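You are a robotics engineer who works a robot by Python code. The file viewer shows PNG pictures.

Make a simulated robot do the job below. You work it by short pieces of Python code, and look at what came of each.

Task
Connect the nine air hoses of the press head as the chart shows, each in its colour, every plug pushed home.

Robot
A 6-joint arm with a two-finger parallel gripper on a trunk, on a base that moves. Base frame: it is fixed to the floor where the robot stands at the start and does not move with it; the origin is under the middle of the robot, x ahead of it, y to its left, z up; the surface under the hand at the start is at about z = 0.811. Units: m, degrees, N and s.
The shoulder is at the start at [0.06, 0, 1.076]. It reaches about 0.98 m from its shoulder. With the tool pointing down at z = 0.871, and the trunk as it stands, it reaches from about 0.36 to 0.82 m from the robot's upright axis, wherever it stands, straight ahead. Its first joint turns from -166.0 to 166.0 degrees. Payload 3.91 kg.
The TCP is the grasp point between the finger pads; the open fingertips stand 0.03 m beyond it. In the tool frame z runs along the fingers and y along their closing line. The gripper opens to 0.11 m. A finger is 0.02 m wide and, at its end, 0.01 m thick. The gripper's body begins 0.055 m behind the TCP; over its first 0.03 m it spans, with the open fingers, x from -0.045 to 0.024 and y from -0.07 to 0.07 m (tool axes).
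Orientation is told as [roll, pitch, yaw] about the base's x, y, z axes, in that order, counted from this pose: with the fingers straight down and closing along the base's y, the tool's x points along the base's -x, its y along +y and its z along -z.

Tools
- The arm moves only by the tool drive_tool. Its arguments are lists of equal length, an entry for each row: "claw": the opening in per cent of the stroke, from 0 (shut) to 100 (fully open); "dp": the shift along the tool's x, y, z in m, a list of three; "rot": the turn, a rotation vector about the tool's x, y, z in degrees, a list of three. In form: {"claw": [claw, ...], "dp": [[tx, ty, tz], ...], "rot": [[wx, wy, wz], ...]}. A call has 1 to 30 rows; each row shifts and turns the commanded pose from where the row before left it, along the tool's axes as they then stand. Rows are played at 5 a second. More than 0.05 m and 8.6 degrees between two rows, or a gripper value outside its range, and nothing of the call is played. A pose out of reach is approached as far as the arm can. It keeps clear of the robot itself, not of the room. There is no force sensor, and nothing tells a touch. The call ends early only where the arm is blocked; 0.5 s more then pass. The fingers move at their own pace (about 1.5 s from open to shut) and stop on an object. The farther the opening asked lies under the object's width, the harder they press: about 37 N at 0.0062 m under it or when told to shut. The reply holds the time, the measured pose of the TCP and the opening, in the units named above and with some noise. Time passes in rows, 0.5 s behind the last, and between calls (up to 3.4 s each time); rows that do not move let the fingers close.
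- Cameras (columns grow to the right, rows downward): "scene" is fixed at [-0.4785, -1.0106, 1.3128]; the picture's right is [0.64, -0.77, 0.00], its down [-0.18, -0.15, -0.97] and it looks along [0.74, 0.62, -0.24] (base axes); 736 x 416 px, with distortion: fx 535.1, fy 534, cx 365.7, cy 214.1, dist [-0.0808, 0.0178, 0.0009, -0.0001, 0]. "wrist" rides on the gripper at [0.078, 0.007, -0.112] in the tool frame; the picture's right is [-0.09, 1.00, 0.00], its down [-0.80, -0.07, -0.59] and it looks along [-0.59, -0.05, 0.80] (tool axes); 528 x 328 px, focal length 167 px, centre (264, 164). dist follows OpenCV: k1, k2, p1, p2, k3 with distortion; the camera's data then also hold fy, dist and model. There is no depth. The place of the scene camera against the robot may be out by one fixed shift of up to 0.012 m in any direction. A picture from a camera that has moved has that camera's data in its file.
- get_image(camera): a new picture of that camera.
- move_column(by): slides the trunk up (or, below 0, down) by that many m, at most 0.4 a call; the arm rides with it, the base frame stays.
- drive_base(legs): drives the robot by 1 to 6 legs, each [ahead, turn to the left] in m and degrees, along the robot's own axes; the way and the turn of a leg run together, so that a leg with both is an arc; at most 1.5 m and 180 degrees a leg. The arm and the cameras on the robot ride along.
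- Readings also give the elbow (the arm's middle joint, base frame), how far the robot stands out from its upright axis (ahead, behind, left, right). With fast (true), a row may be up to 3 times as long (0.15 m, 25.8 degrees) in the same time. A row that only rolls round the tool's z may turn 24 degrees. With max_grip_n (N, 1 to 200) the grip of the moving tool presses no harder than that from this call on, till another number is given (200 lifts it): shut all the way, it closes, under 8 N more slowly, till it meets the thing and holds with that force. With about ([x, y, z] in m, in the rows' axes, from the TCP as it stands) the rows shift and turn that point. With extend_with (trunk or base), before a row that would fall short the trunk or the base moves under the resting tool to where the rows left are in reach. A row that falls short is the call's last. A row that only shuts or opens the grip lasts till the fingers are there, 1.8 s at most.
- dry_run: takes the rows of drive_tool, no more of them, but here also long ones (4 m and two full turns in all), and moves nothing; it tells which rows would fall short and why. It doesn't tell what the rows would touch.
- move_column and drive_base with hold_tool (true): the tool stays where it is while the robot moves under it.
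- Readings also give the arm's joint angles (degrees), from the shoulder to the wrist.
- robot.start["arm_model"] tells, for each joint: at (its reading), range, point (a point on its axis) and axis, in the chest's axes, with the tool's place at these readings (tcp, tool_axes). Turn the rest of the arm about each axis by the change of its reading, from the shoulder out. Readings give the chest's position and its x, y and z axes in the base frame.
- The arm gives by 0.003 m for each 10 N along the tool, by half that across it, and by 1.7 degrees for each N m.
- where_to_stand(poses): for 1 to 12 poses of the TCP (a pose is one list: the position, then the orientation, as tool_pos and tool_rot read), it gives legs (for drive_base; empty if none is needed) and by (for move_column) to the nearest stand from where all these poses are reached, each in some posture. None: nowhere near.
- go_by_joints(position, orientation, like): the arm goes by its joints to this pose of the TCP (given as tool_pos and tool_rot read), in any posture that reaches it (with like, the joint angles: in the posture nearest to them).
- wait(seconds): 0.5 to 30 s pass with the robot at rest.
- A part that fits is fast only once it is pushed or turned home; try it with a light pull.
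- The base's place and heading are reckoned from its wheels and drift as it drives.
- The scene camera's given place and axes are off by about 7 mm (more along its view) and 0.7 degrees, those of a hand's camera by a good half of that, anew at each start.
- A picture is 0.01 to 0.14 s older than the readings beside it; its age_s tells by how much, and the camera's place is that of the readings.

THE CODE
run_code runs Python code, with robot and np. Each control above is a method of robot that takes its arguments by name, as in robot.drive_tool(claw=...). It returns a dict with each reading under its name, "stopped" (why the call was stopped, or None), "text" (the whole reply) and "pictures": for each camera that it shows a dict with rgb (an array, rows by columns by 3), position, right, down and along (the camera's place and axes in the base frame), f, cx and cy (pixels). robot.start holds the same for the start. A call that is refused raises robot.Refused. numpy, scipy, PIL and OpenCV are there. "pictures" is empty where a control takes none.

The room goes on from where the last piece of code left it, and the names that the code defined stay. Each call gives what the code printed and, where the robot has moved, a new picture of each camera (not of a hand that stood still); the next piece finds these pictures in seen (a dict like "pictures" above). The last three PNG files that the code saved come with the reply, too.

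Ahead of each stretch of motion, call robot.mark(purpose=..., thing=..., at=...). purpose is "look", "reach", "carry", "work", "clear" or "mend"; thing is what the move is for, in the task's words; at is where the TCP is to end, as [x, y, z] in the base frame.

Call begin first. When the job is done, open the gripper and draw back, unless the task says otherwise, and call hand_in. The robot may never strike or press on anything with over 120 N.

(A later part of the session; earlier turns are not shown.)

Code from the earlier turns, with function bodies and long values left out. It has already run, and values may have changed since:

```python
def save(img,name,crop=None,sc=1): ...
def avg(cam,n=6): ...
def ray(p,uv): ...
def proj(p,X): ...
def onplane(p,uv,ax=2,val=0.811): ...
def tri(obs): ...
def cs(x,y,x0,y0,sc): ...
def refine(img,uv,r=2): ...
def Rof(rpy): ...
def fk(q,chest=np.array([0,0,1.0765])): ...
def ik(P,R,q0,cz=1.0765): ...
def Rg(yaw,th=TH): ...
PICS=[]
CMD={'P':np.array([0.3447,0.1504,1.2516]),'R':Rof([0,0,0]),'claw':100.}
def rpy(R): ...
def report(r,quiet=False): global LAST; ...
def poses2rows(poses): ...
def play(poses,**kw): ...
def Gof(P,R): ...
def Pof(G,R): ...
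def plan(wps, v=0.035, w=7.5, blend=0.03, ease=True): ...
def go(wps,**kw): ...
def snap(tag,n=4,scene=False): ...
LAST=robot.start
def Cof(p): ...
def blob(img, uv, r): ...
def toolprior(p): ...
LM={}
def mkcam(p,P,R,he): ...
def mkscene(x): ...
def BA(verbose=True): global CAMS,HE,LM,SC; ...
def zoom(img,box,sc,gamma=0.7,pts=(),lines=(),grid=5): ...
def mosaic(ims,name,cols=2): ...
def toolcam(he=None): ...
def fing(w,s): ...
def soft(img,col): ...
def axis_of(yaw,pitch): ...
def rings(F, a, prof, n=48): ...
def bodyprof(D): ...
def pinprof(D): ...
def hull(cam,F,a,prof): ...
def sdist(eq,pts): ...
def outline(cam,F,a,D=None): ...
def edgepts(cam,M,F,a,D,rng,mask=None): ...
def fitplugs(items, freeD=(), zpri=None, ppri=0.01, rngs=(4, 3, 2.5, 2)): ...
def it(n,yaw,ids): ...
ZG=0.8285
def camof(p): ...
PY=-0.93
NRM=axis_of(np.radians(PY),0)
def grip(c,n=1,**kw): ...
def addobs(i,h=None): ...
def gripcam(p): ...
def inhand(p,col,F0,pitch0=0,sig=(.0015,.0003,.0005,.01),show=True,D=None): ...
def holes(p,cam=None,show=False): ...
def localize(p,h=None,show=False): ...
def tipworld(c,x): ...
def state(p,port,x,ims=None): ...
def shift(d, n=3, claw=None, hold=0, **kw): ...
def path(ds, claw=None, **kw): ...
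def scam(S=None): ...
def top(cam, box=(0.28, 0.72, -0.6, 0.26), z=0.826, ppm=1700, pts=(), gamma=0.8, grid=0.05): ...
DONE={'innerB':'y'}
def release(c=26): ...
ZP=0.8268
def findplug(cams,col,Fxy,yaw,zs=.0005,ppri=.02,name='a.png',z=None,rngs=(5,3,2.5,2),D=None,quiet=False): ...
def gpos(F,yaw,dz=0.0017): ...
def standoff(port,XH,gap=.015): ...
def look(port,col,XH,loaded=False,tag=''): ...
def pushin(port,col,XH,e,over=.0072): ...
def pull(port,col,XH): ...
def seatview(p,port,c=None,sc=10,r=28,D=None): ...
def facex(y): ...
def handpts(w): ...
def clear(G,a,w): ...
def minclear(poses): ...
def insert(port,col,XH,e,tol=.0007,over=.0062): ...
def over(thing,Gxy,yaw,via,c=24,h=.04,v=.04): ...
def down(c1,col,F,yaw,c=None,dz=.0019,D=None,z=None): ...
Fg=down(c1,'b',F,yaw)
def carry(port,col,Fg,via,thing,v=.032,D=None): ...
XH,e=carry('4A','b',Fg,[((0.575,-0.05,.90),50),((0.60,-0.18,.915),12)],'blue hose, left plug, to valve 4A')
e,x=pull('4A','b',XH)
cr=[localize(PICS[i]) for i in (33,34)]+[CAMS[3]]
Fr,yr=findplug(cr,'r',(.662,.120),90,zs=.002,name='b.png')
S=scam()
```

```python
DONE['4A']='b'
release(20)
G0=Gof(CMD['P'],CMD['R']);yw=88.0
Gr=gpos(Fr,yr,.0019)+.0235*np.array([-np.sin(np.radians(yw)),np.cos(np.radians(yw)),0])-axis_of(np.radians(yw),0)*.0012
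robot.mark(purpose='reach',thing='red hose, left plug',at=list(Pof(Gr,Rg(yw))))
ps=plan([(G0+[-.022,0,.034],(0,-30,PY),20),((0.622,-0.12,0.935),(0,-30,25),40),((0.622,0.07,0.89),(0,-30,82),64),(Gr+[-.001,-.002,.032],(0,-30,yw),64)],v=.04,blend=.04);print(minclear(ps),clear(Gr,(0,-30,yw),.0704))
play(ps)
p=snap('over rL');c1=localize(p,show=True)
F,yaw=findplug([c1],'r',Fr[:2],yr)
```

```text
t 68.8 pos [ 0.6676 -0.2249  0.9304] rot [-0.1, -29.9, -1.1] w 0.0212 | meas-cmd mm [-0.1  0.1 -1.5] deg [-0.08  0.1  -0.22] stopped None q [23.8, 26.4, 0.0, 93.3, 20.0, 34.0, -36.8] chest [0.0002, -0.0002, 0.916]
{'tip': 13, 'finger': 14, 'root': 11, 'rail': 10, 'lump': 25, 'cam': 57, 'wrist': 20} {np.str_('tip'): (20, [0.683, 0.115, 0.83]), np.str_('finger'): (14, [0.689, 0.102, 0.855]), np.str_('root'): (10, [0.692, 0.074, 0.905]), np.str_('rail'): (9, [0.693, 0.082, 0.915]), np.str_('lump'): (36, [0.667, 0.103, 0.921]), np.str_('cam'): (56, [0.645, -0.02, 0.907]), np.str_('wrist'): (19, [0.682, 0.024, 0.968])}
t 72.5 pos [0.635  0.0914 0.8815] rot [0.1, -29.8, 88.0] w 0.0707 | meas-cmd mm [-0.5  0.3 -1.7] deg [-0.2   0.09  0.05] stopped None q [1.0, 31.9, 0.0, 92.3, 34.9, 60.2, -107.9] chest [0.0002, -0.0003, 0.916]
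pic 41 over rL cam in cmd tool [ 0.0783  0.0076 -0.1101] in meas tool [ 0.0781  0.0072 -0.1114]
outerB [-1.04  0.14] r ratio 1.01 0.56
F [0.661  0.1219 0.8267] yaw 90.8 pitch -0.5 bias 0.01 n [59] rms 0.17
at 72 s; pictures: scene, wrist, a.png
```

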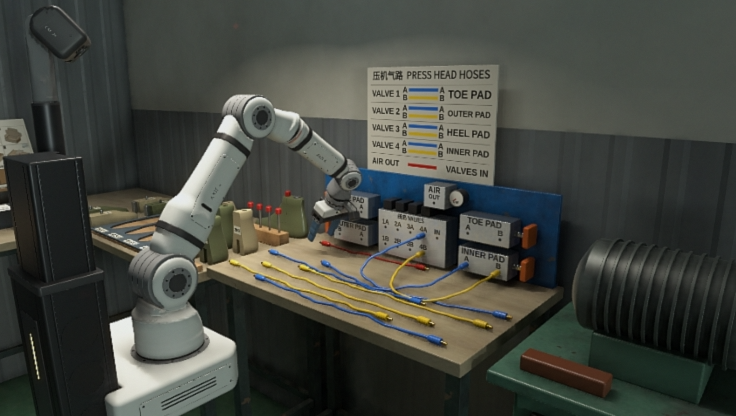

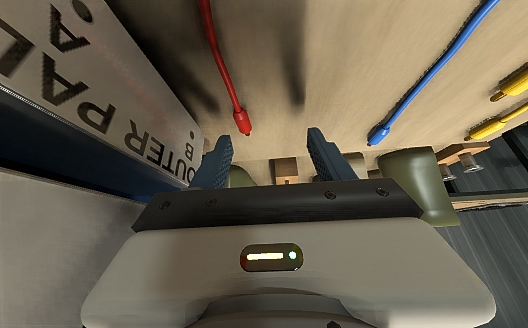

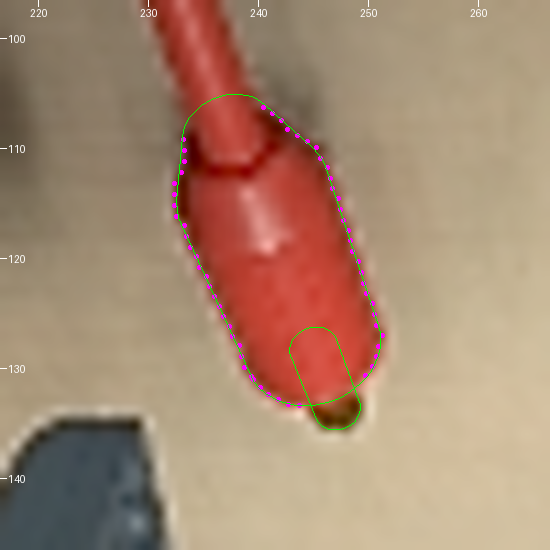

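```python
print('pose-cmd',c1['P']-CMD['P'])
G=Gr+[0,0,.0004]
go([(G+[0,0,.012],(0,-30,yw),64),(G,(0,-30,yw),64)],v=.014,w=5,blend=.005)
grip(0)
p=snap('rL gripped');c=localize(p);print(Gof(c['P'],c['R']))
x,im=inhand(p,'r',[.0148,0,-.0015],sig=(.004,.0003,.0004,.01));mosaic([im,zoom(p['rgb'],(250,118,288,172),14)],'a.png')
```

```text
pose-cmd [-0.0012  0.0004 -0.0013]
t 73.7 pos [0.6364 0.0947 0.8516] rot [0.1, -29.9, 87.9] w 0.0708 | meas-cmd mm [-0.1  1.6 -0. ] deg [-0.1   0.09 -0.05] stopped None q [0.8, 34.4, 0.0, 93.4, 36.3, 57.2, -110.2] chest [0.0009, 0.0001, 0.9174]
t 74.9 pos [0.6366 0.0942 0.8516] rot [0.0, -30.0, 87.9] w 0.0132 | meas-cmd mm [ 0.1  1.1 -0. ] deg [ 0.   0.  -0.1] stopped None q [0.9, 34.4, 0.0, 93.4, 36.3, 57.4, -110.3] chest [0.0009, 0.0, 0.9173]
pic 42 rL gripped cam in cmd tool [ 0.0792  0.0074 -0.1118] in meas tool [ 0.0802  0.0072 -0.1124]
[0.6366 0.106  0.8286]
in hand F mm [14.5532  0.125  -1.729 ] pitch -0.2181914686597196 n 16
at 75 s; pictures: scene, wrist, a.png
```

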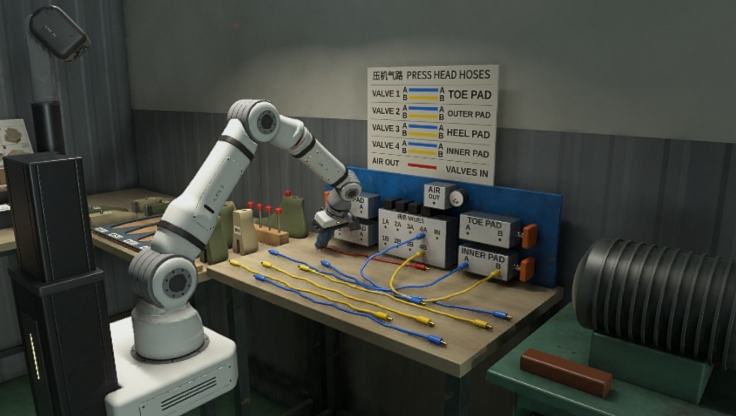

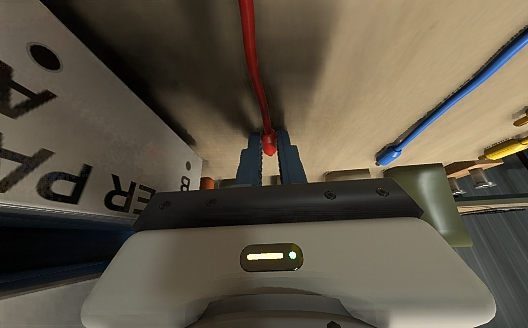

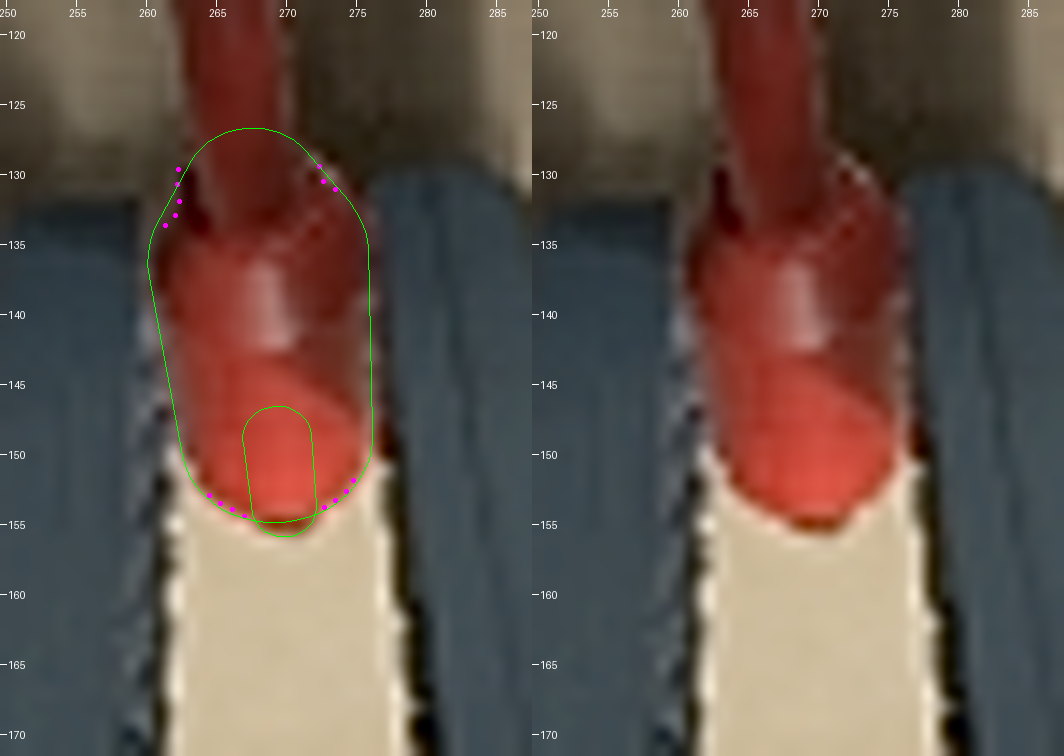

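```python
XH=np.array([.0146,0,-.0017,0])
robot.mark(purpose='carry',thing='red hose, first plug, to valves IN',at=list(Pof(LM['IN']-NRM*XH[0],Rg(PY))))
ps=plan([((0.615,0.125,0.90),(0,-30,86),0),((0.60,0.13,1.05),(0,-30,65),0),((0.63,0.10,1.145),(0,-30,28),0),((0.66,0.05,1.165),(0,-30,2),0)],v=.032,w=7,blend=.05);print(minclear(ps),len(ps))
print(robot.dry_run(**poses2rows(ps))['text'])
play(ps)
p=snap('red hanging');S=avg('scene',4);mosaic([zoom(S['rgb'],(260,90,470,300),5,.7,grid=10)],'a.png',1)
```

```text
{'tip': 51, 'finger': 45, 'root': 41, 'rail': 12, 'lump': 39, 'cam': 60, 'wrist': 23} 19
every row is in reach
t 79.2 pos [0.6476 0.0495 1.1866] rot [0.1, -30.1, 1.9] w 0.0132 | meas-cmd mm [ 0.6 -0.  -0.9] deg [ 0.09 -0.1  -0.05] stopped None q [-5.4, 11.9, 0.0, 74.1, -1.8, 63.9, 3.8] chest [0.0012, 0.0002, 0.9173]
pic 43 red hanging cam in cmd tool [ 0.0781  0.0081 -0.1089] in meas tool [ 0.078   0.0082 -0.1101]
at 80 s; pictures: scene, wrist, a.png
```

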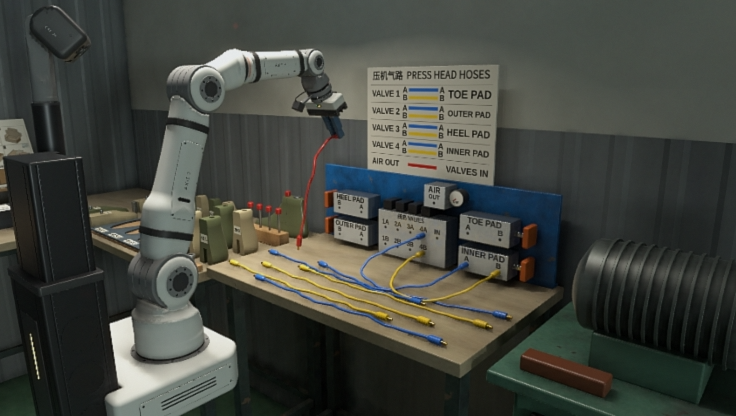

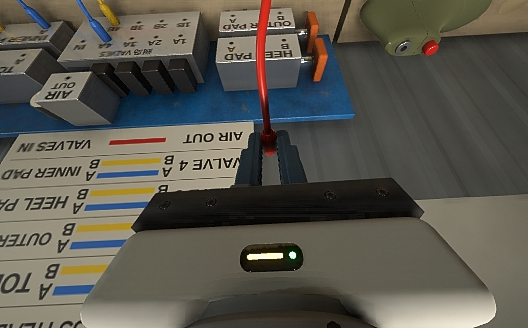

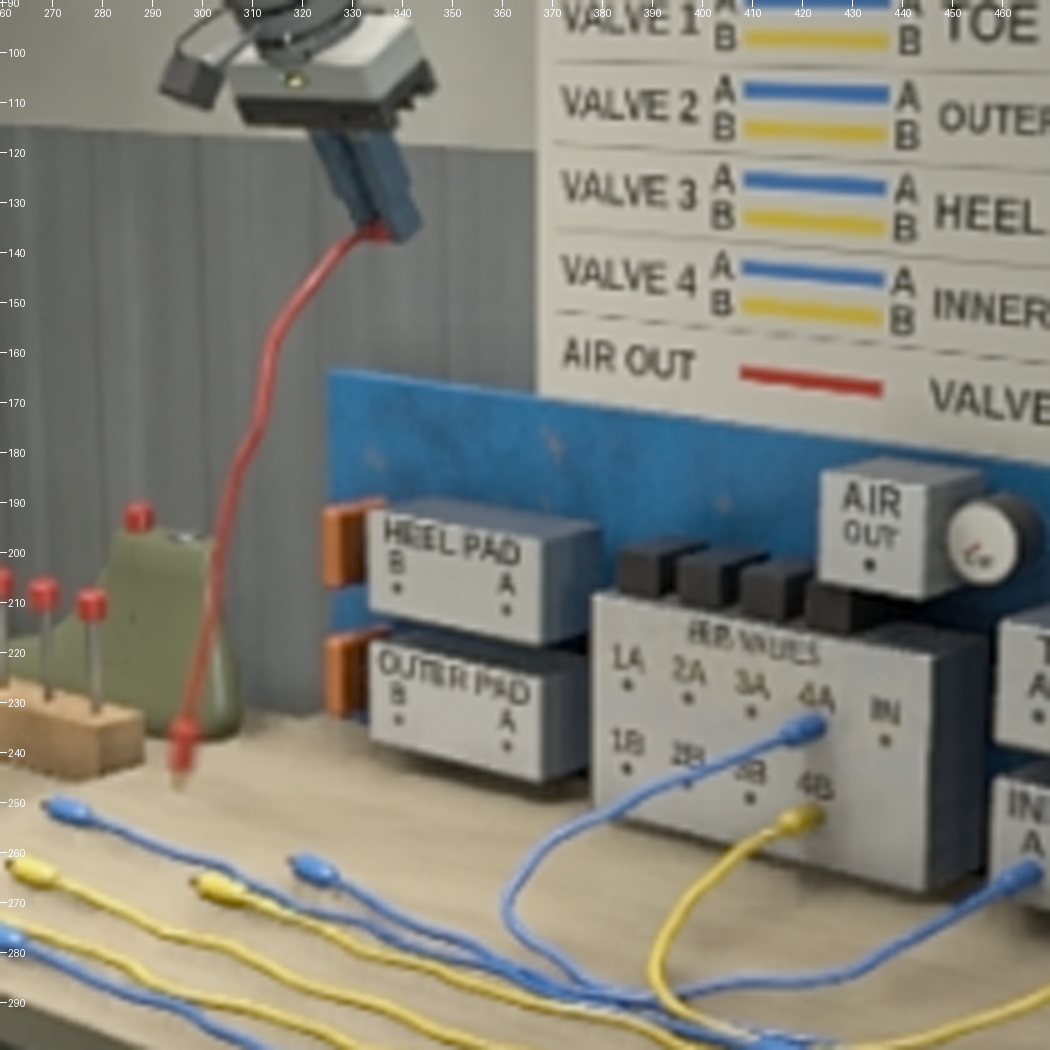

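```python
for uv in [(334,136),(322,146),(314,158),(311,176),(304,195),(300,220),(297,233),(295,247)]: print(uv,onplane(SC,uv,1,0.046))
S2=avg('scene',1);mosaic([zoom(S['rgb'],(260,120,360,270),6,.7,grid=10),zoom(seen['scene']['rgb'],(260,120,360,270),6,.7,grid=10),zoom(S2['rgb'],(260,120,360,270),6,.7,grid=10)],'a.png',3)
save(np.ascontiguousarray(PICS[-1]['rgb'][::-1,::-1]),'b.png',(200,0,528,230),4)
```

```text
(334, 136) [0.6403 0.046  1.1622]
(322, 146) [0.5911 0.046  1.138 ]
(314, 158) [0.5589 0.046  1.1077]
(311, 176) [0.5457 0.046  1.0592]
(304, 195) [0.5174 0.046  1.0102]
(300, 220) [0.4996 0.046  0.943 ]
(297, 233) [0.487  0.046  0.9087]
(295, 247) [0.4778 0.046  0.8708]
at 83 s; pictures: a.png, b.png
```

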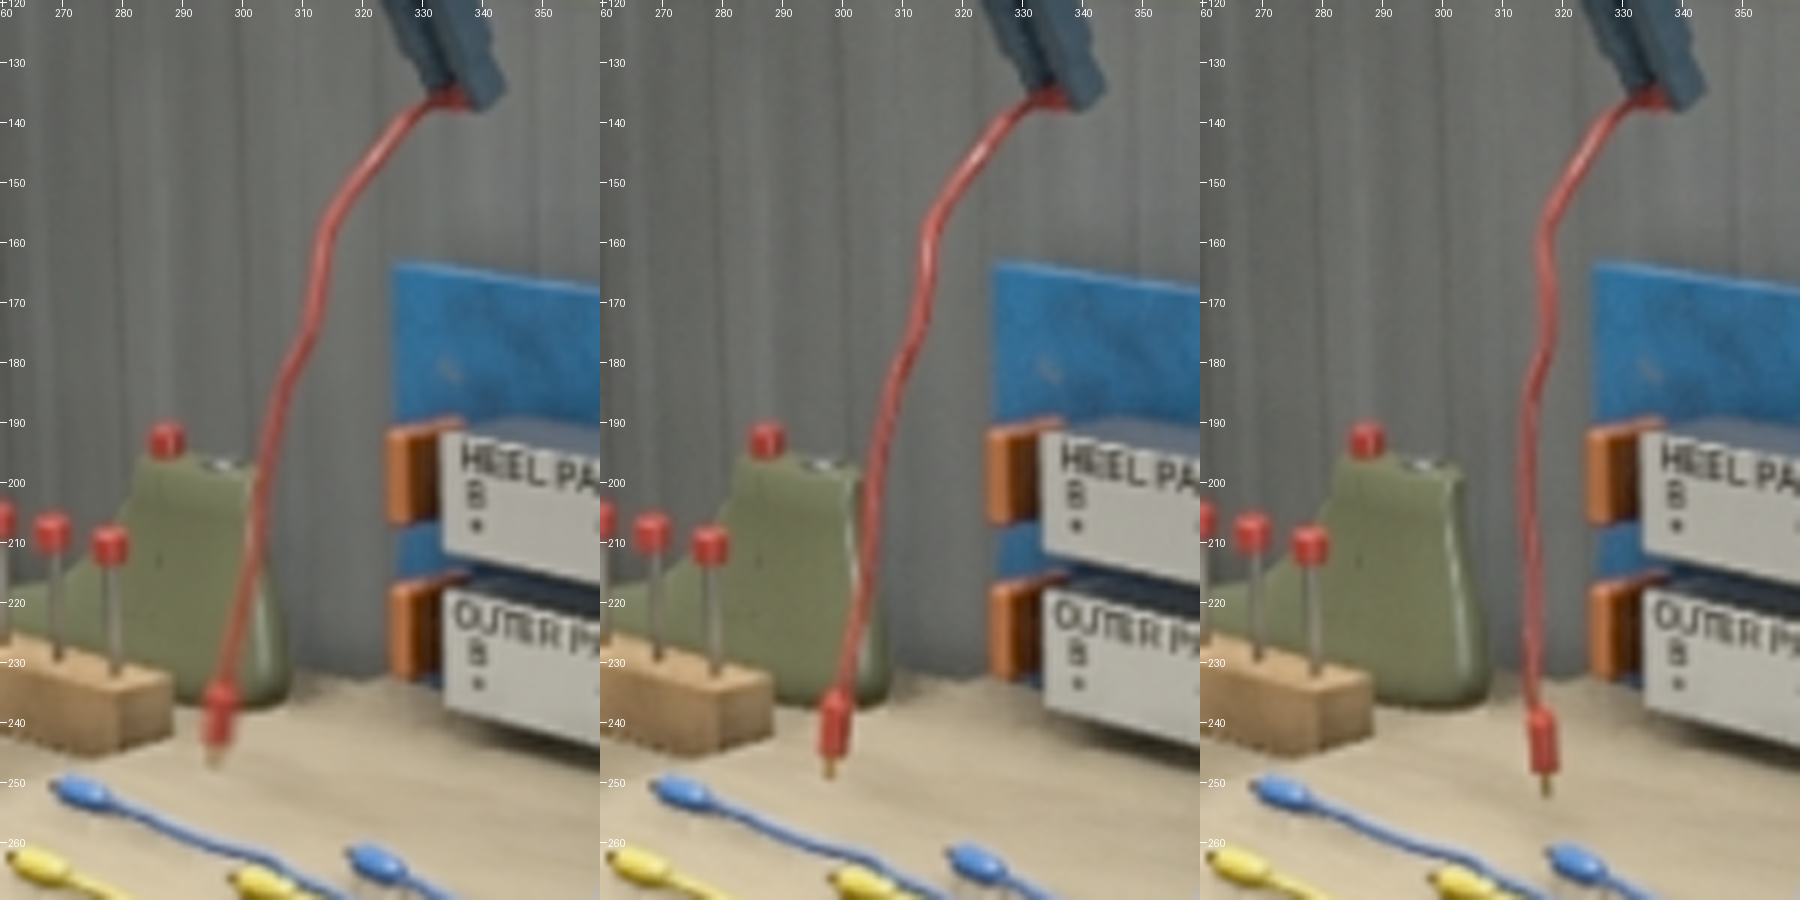

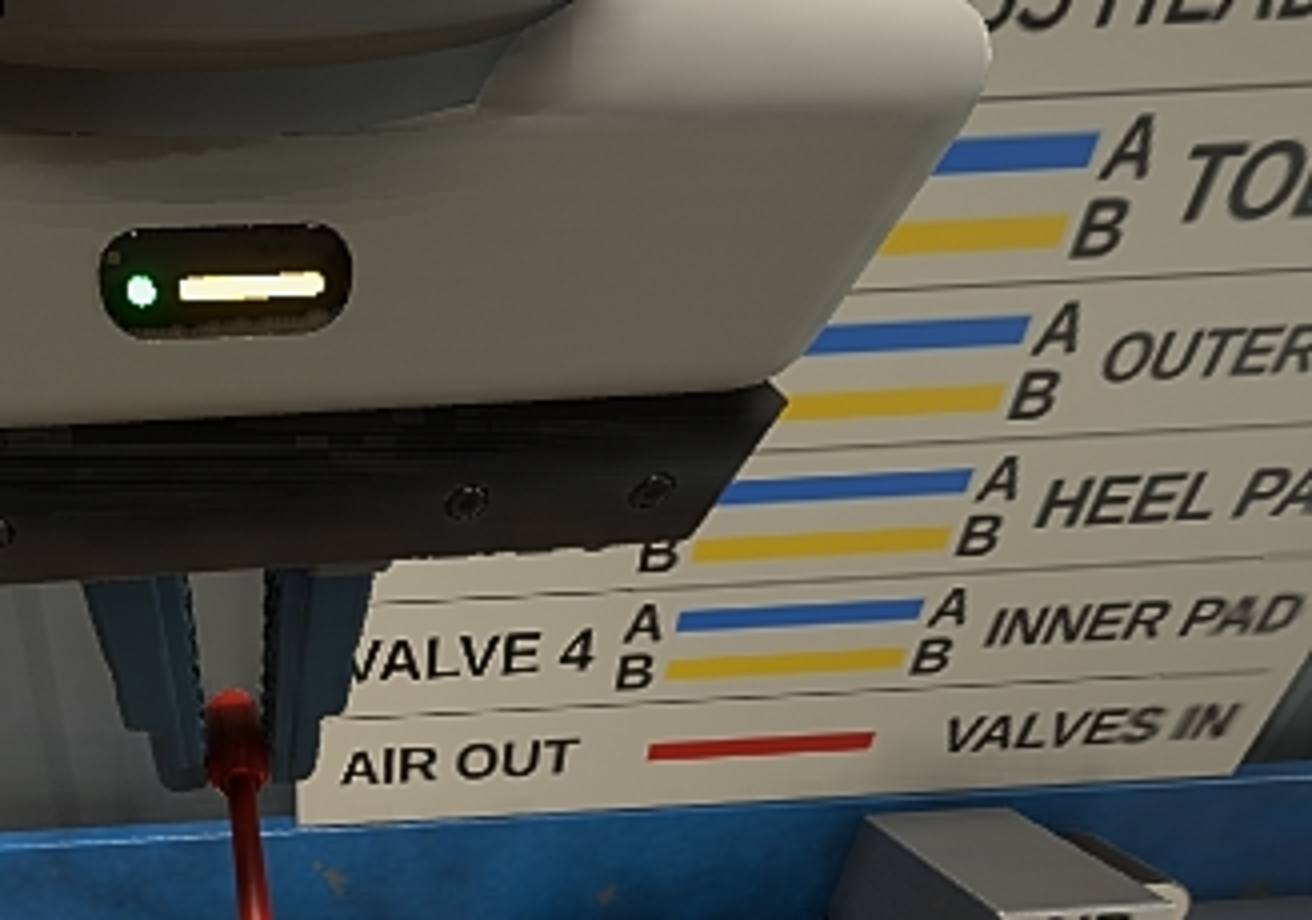

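```python
S2=avg('scene',1);im0=zoom(S2['rgb'],(260,120,360,270),6,.7,grid=10)
Gs=standoff('IN',XH)
ps=plan([((0.672,0.02,1.125),(0,-30,-16),0),((0.658,-0.12,1.03),(0,-30,-22),0),((0.636,-0.25,0.945),(0,-30,-8),0),(Gs-NRM*.018+[0,0,.002],(0,-30,PY),0),(Gs,(0,-30,PY),0)],v=.025,w=6,blend=.04);print(minclear(ps),len(ps))
play(ps)
e,x=look('IN','r',XH)
S=scam();top(S).save('c.png');mosaic([im0,zoom(S['rgb'],(290,190,470,310),6,.7,grid=10)],'b.png')
```

```text
{'tip': 23, 'finger': 35, 'root': 72, 'rail': 65, 'lump': 44, 'cam': 169, 'wrist': 107} 21
t 91.3 pos [ 0.6411 -0.2679  0.9297] rot [-0.2, -29.9, -1.1] w 0.0131 | meas-cmd mm [-0.1  1.  -1.4] deg [-0.17  0.1  -0.27] stopped None q [29.1, 25.9, 0.0, 94.2, 23.9, 35.3, -44.7] chest [0.0013, 0.0002, 0.9173]
pic 44 IN  cam in cmd tool [ 0.0779  0.0068 -0.1086] in meas tool [ 0.0773  0.0051 -0.1096]
in hand F mm [14.8024  0.0701 -1.986 ] pitch -0.25838621031012904 n 15
holes ['outerA', '1A', '2A', '3A', 'IN', '1B', '2B', '3B'] tip-port mm (in,left,up) [-15.77   0.43  -1.64] axis deg [-0.17 -0.13] pose-cmd [-0.76  0.53 -1.58]
at 91 s; pictures: scene, wrist, a.png, c.png
```

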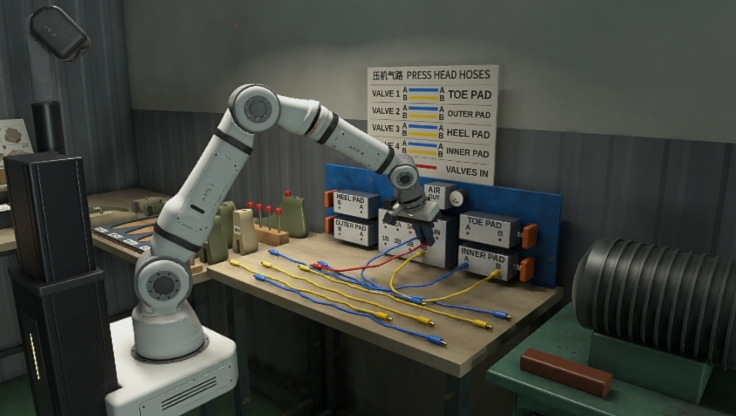

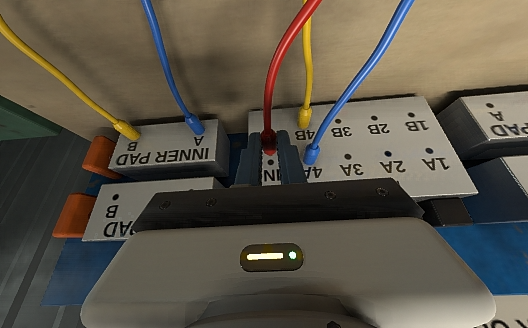

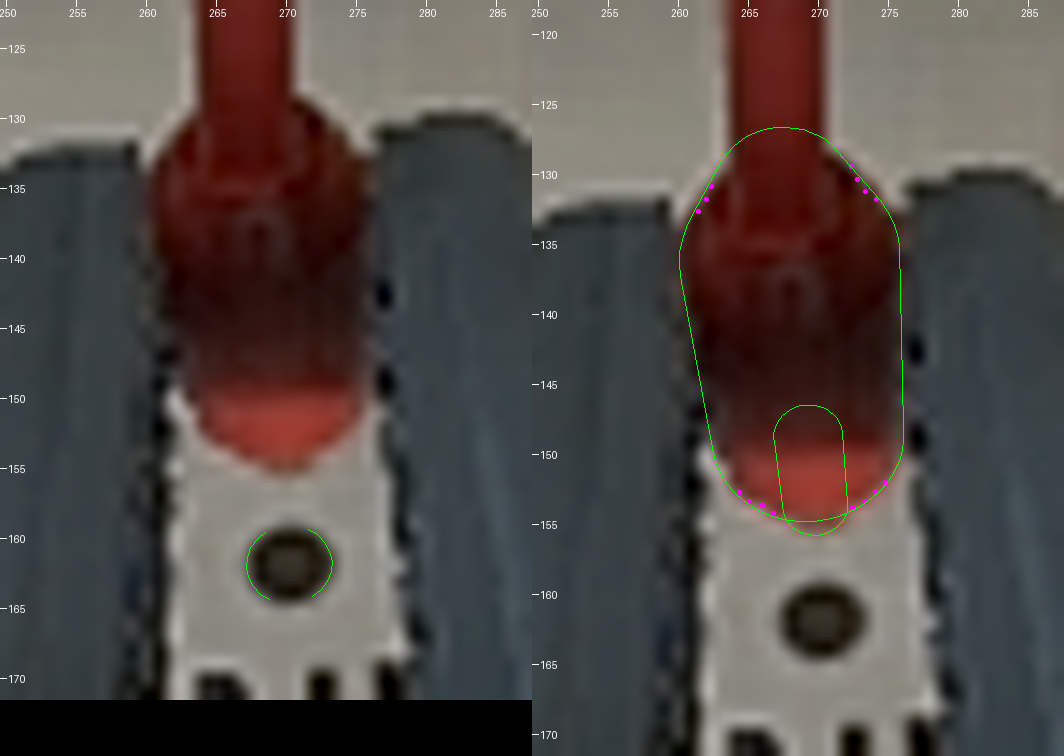

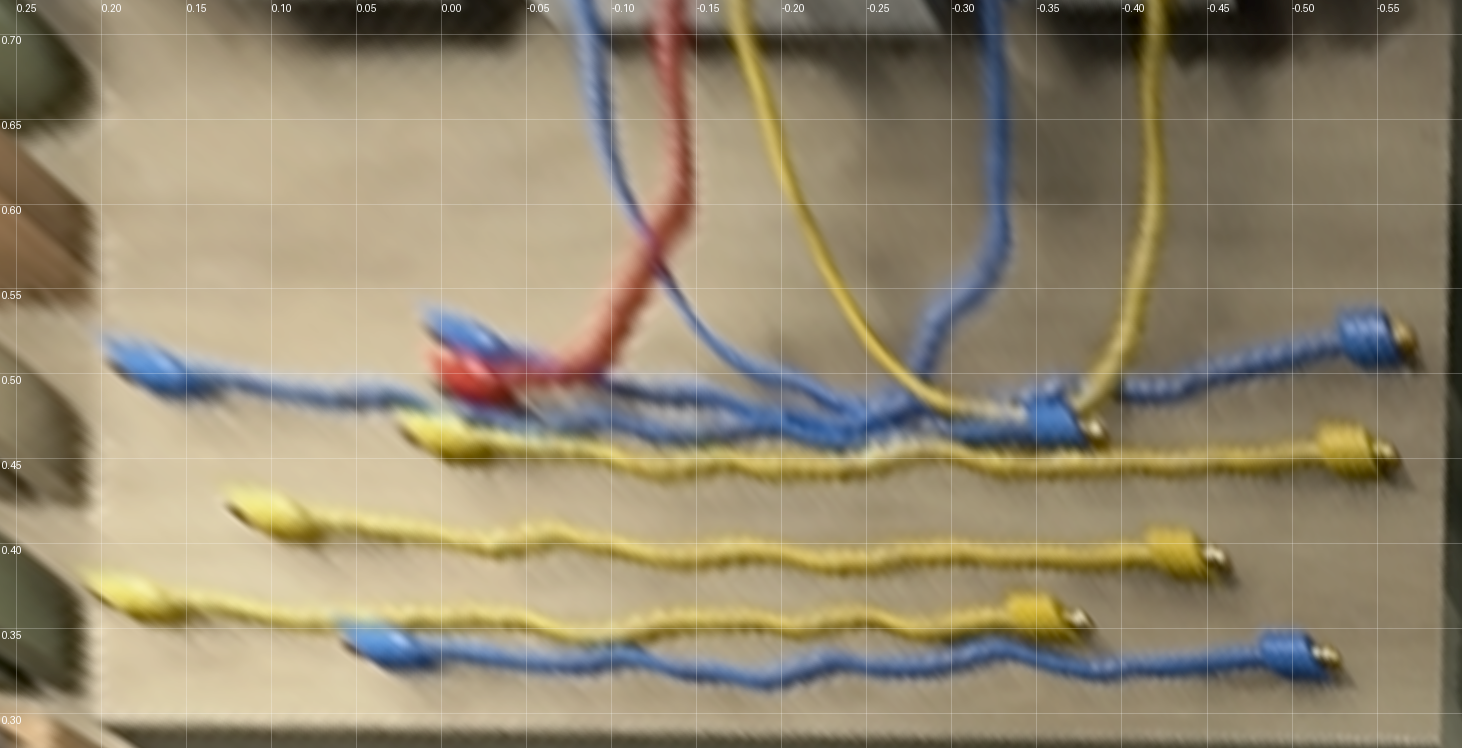

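```python
e[2]*=1.5
e=insert('IN','r',XH,e)
```

```text
t 92.2 pos [ 0.6546 -0.2685  0.9306] rot [0.1, -29.9, -1.1] w 0.0131 | meas-cmd mm [-0.2  1.  -1.5] deg [ 0.09  0.1  -0.12] stopped None q [28.5, 27.4, 0.0, 91.6, 22.9, 36.1, -43.0] chest [0.0011, 0.0001, 0.9173]
pic 45 IN mouth cam in cmd tool [ 0.0787  0.0078 -0.109 ] in meas tool [ 0.078   0.0066 -0.1101]
in hand F mm [14.7536  0.0313 -1.9318] pitch -0.21350470221896667 n 15
holes ['outerA', '1A', '2A', '3A', '1B', '2B', '3B'] tip-port mm (in,left,up) [-1.91  0.32 -0.86] axis deg [-0.15 -0.09] pose-cmd [-0.47  0.74 -1.8 ]
t 93.7 pos [ 0.6618 -0.2695  0.9314] rot [0.0, -29.8, -1.1] w 0.0131 | meas-cmd mm [-2.4  0.3 -1.3] deg [ 0.    0.2  -0.17] stopped None q [28.1, 28.4, 0.0, 89.8, 22.0, 36.8, -41.7] chest [0.0009, 0.0, 0.9173]
pic 46 IN half cam in cmd tool [ 0.0786  0.0076 -0.111 ] in meas tool [ 0.0763  0.007  -0.1106]
in hand F mm [14.5942  0.0656 -1.9476] pitch -0.20366759801495207 n 15
holes ['outerA', '1A', '2A', '3A', '1B', '2B', '3B', 'toeA'] tip-port mm (in,left,up) [ 5.82 -0.08  0.45] axis deg [-0.16 -0.23] pose-cmd [-2.15  0.6  -1.03]
t 95.0 pos [ 0.6702 -0.27    0.9313] rot [0.0, -29.3, -1.1] w 0.0131 | meas-cmd mm [-5.7  0.  -1.4] deg [ 0.01  0.7  -0.17] stopped None q [27.7, 29.6, 0.0, 87.7, 20.9, 38.0, -40.3] chest [-0.0009, 0.0004, 0.9164]
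pic 47 IN home cam in cmd tool [ 0.083   0.0066 -0.1133] in meas tool [ 0.0787  0.0063 -0.1107]
in hand F mm [14.7942  0.0925 -1.9396] pitch -0.22586769102043172 n 16
holes ['1A', '2A', '3A', '1B', '2B', '3B', 'toeA'] tip-port mm (in,left,up) [13.07 -0.16  0.4 ] axis deg [-0.12 -0.71] pose-cmd [-6.61  0.57 -0.85]
at 95 s; pictures: scene, wrist, a.png
```

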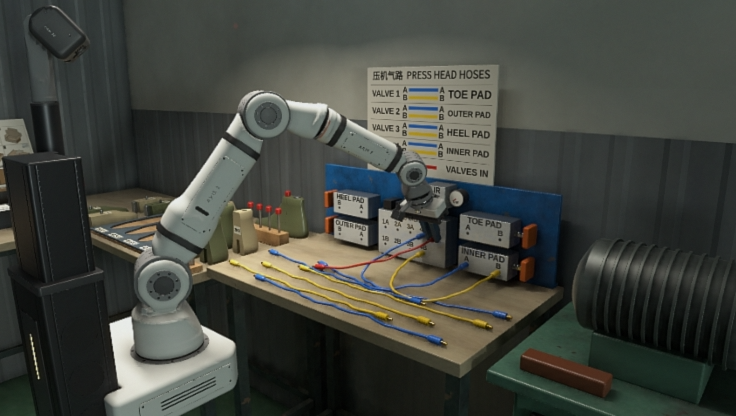

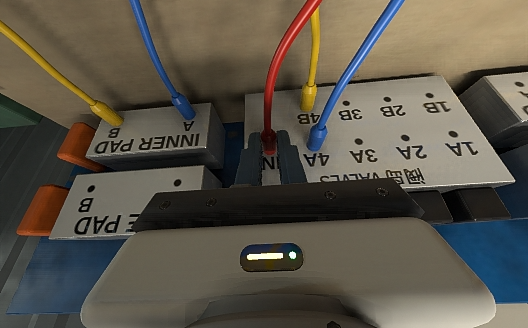

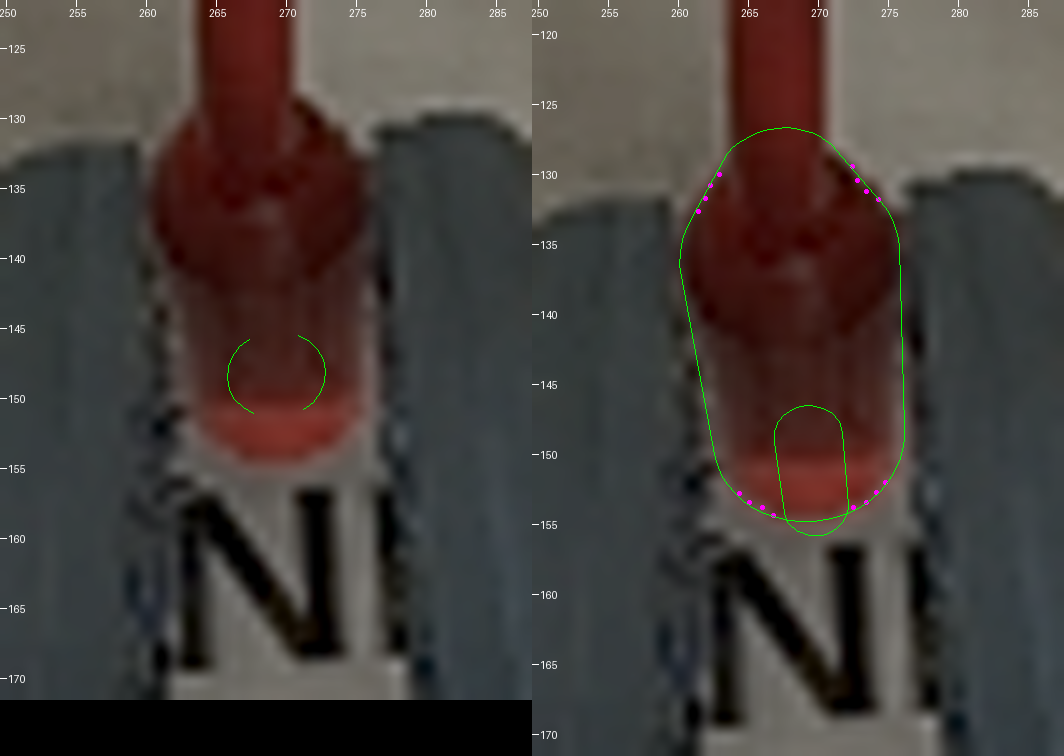

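```python
e,x=pull('IN','r',XH)
mosaic(seatview(PICS[-1],'4A')+seatview(PICS[-1],'innerA'),'b.png')
S=scam();mosaic([top(S,(0.42,0.62,-0.18,0.08),ppm=3500,grid=.02),zoom(S['rgb'],(295,245,375,290),12,.8,grid=10)],'c.png')
```

```text
t 95.7 pos [ 0.6696 -0.2693  0.9311] rot [-0.2, -30.4, -1.0] w 0.0131 | meas-cmd mm [ 2.5  0.6 -1.6] deg [-0.18 -0.4  -0.17] stopped None q [27.8, 28.9, 0.0, 89.1, 22.3, 36.3, -41.7] chest [0.0, 0.0002, 0.917]
pic 48 IN pull cam in cmd tool [ 0.0779  0.0084 -0.1075] in meas tool [ 0.0786  0.0073 -0.1107]
in hand F mm [14.7077  0.066  -1.9323] pitch -0.20326173497027517 n 16
holes ['1A', '2A', '3A', '1B', '2B', '3B', 'toeA'] tip-port mm (in,left,up) [13.05 -0.11  0.54] axis deg [-0.23  0.36] pose-cmd [ 2.16  0.54 -1.22]
at 96 s; pictures: scene, wrist, a.png, b.png, c.png
```

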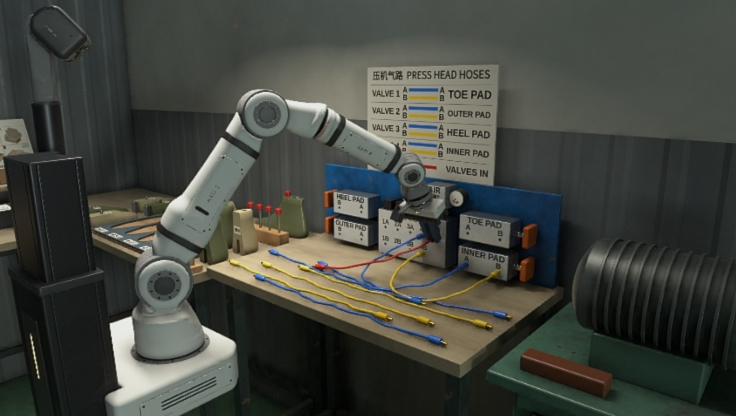

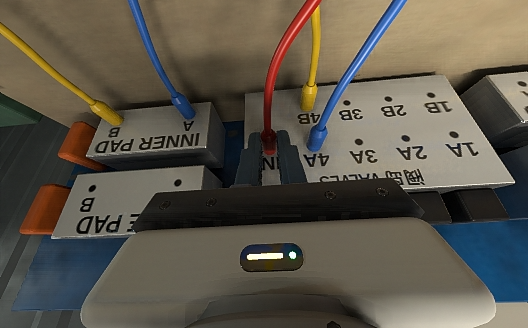

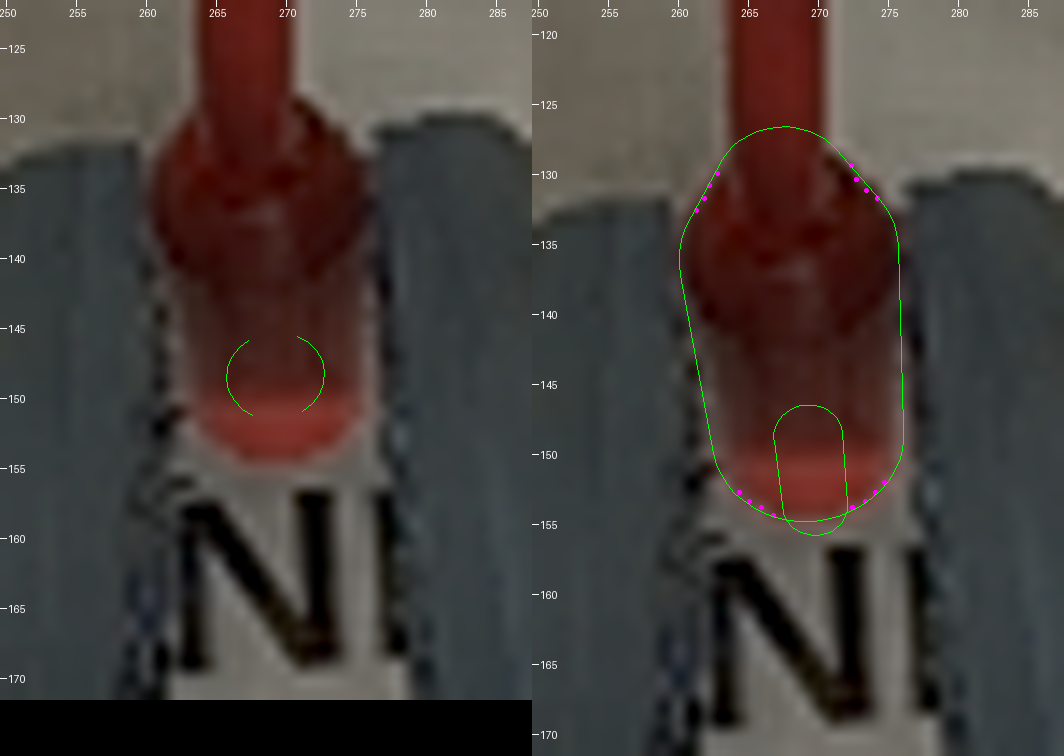

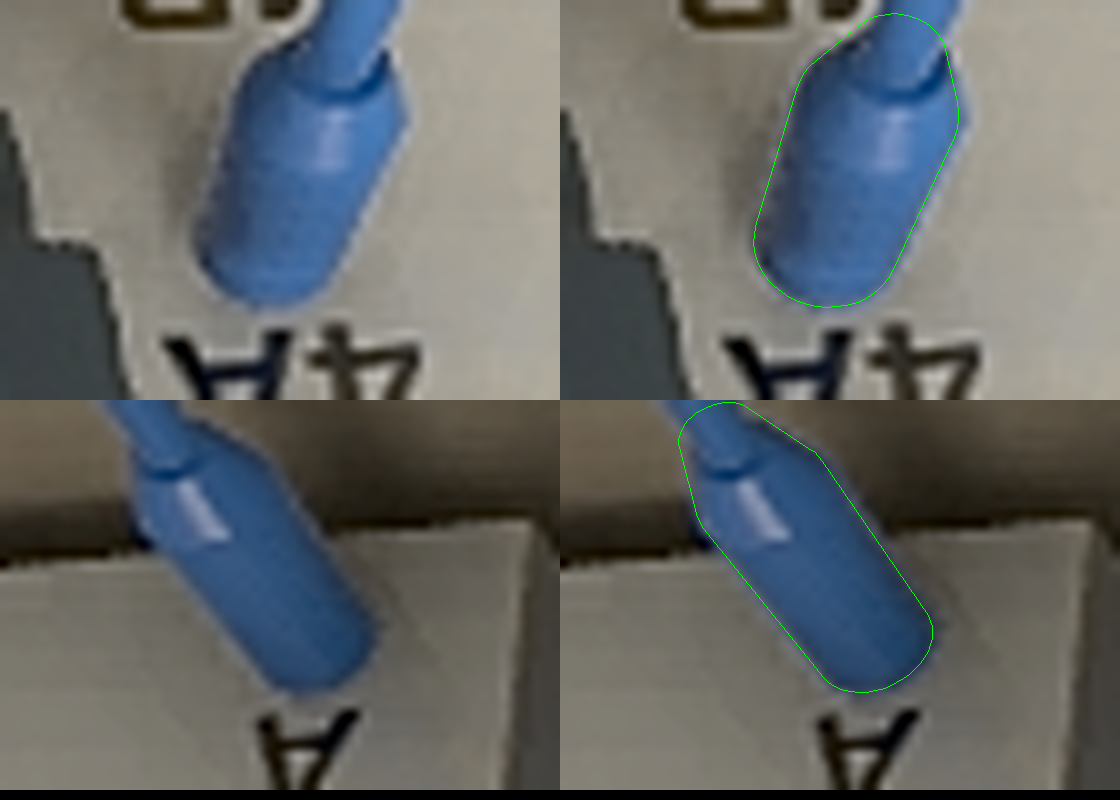

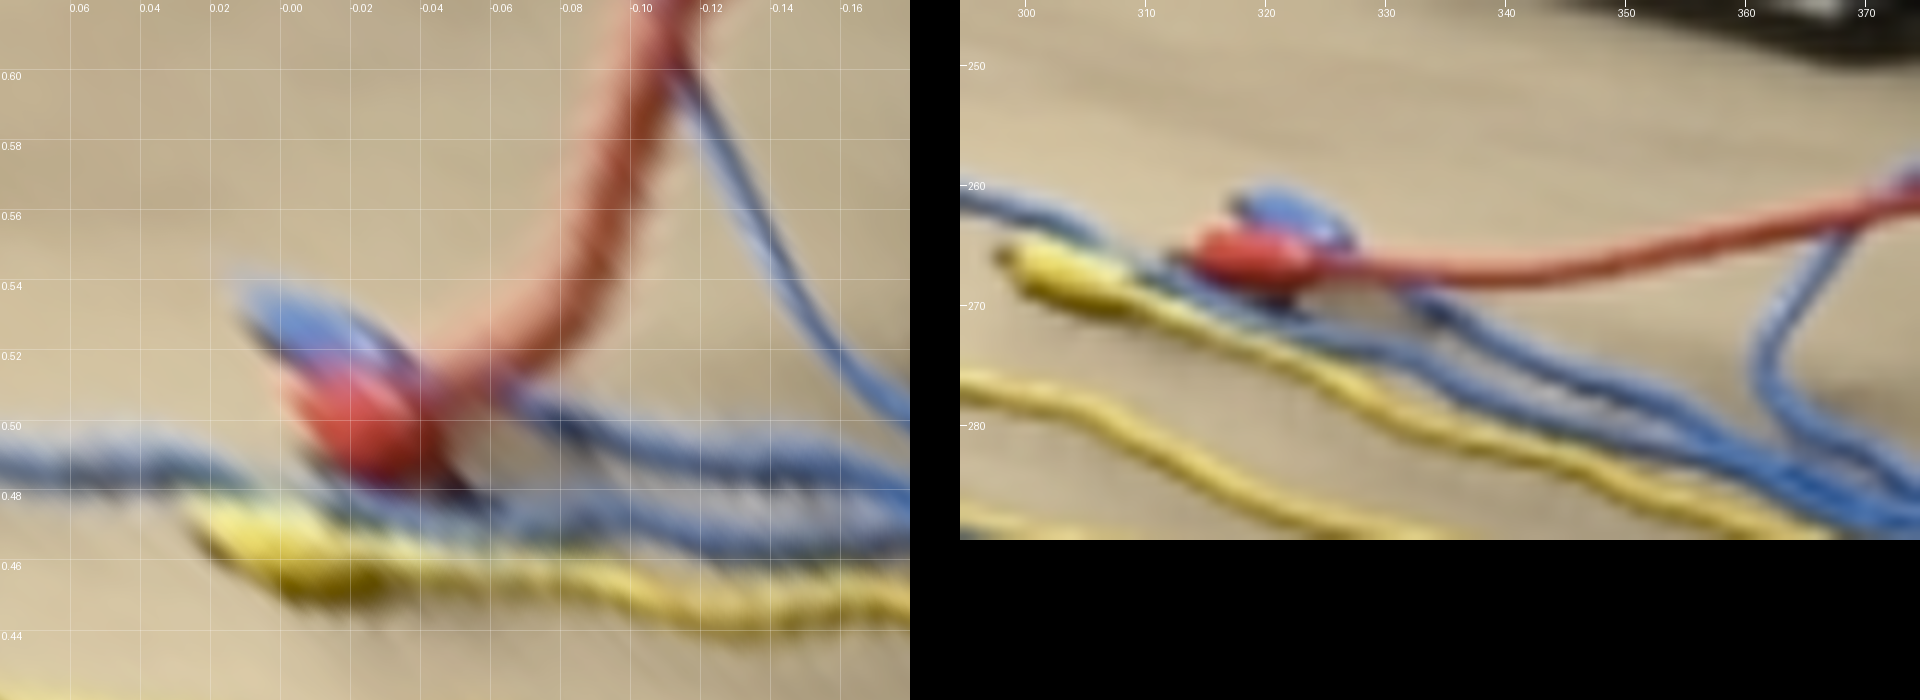

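```python
DONE['IN']='r'
release(20)
G0=Gof(CMD['P'],CMD['R'])
robot.mark(purpose='reach',thing='red hose, second plug',at=list(Pof([.497,-.027,ZG],Rg(108))))
go([(G0+[-.022,0,.036],(0,-30,PY),20),((0.59,-0.17,0.945),(0,-30,25),20),((0.535,-0.06,0.895),(0,-30,62),20)],v=.035,blend=.04)
p=snap('toward rR');c0=localize(p)
go([((0.499,-0.033,0.868),(0,-30,106),20)],v=.03)
p=snap('over rR');c1=localize(p)
top(c1,(0.44,0.58,-0.12,0.05),ppm=6000,grid=.01,z=ZP).save('b.png')
F,yaw=findplug([c0,c1],'r',(.493,-.012),108,zs=.004,ppri=.2,rngs=(8,5,3,2.5,2))
```

```text
t 96.5 pos [ 0.6656 -0.2689  0.9304] rot [-0.1, -29.7, -1.1] w 0.0215 | meas-cmd mm [-1.5  1.  -2.3] deg [-0.08  0.3  -0.22] stopped None q [27.9, 28.9, 0.0, 89.1, 21.7, 36.8, -41.3] chest [-0.0004, 0.0002, 0.9169]
t 99.4 pos [ 0.5281 -0.0715  0.9148] rot [-0.2, -30.0, 62.2] w 0.0215 | meas-cmd mm [-0.8 -0.  -2.7] deg [-0.08 -0.15  0.1 ] stopped None q [21.0, 14.6, 0.0, 114.1, 38.0, 53.8, -106.6] chest [-0.0004, 0.0001, 0.9169]
pic 49 toward rR cam in cmd tool [ 0.0799  0.0068 -0.1097] in meas tool [ 0.0781  0.0061 -0.1119]
t 101.3 pos [ 0.5022 -0.0443  0.8877] rot [-0.3, -30.0, 106.5] w 0.0215 | meas-cmd mm [-0.4  1.2 -2.8] deg [ 0.07 -0.25  0.35] stopped None q [17.0, 21.8, 0.0, 108.2, 26.6, 69.7, -137.2] chest [-0.0005, 0.0002, 0.9169]
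pic 50 over rR cam in cmd tool [ 0.0792  0.0073 -0.1084] in meas tool [ 0.0788  0.0078 -0.1115]
F [ 0.4896 -0.0189  0.8252] yaw 99.3 pitch -10.8 bias 0.18 n [53, 53] rms 0.23
at 101 s; pictures: scene, wrist, b.png, a.png
```

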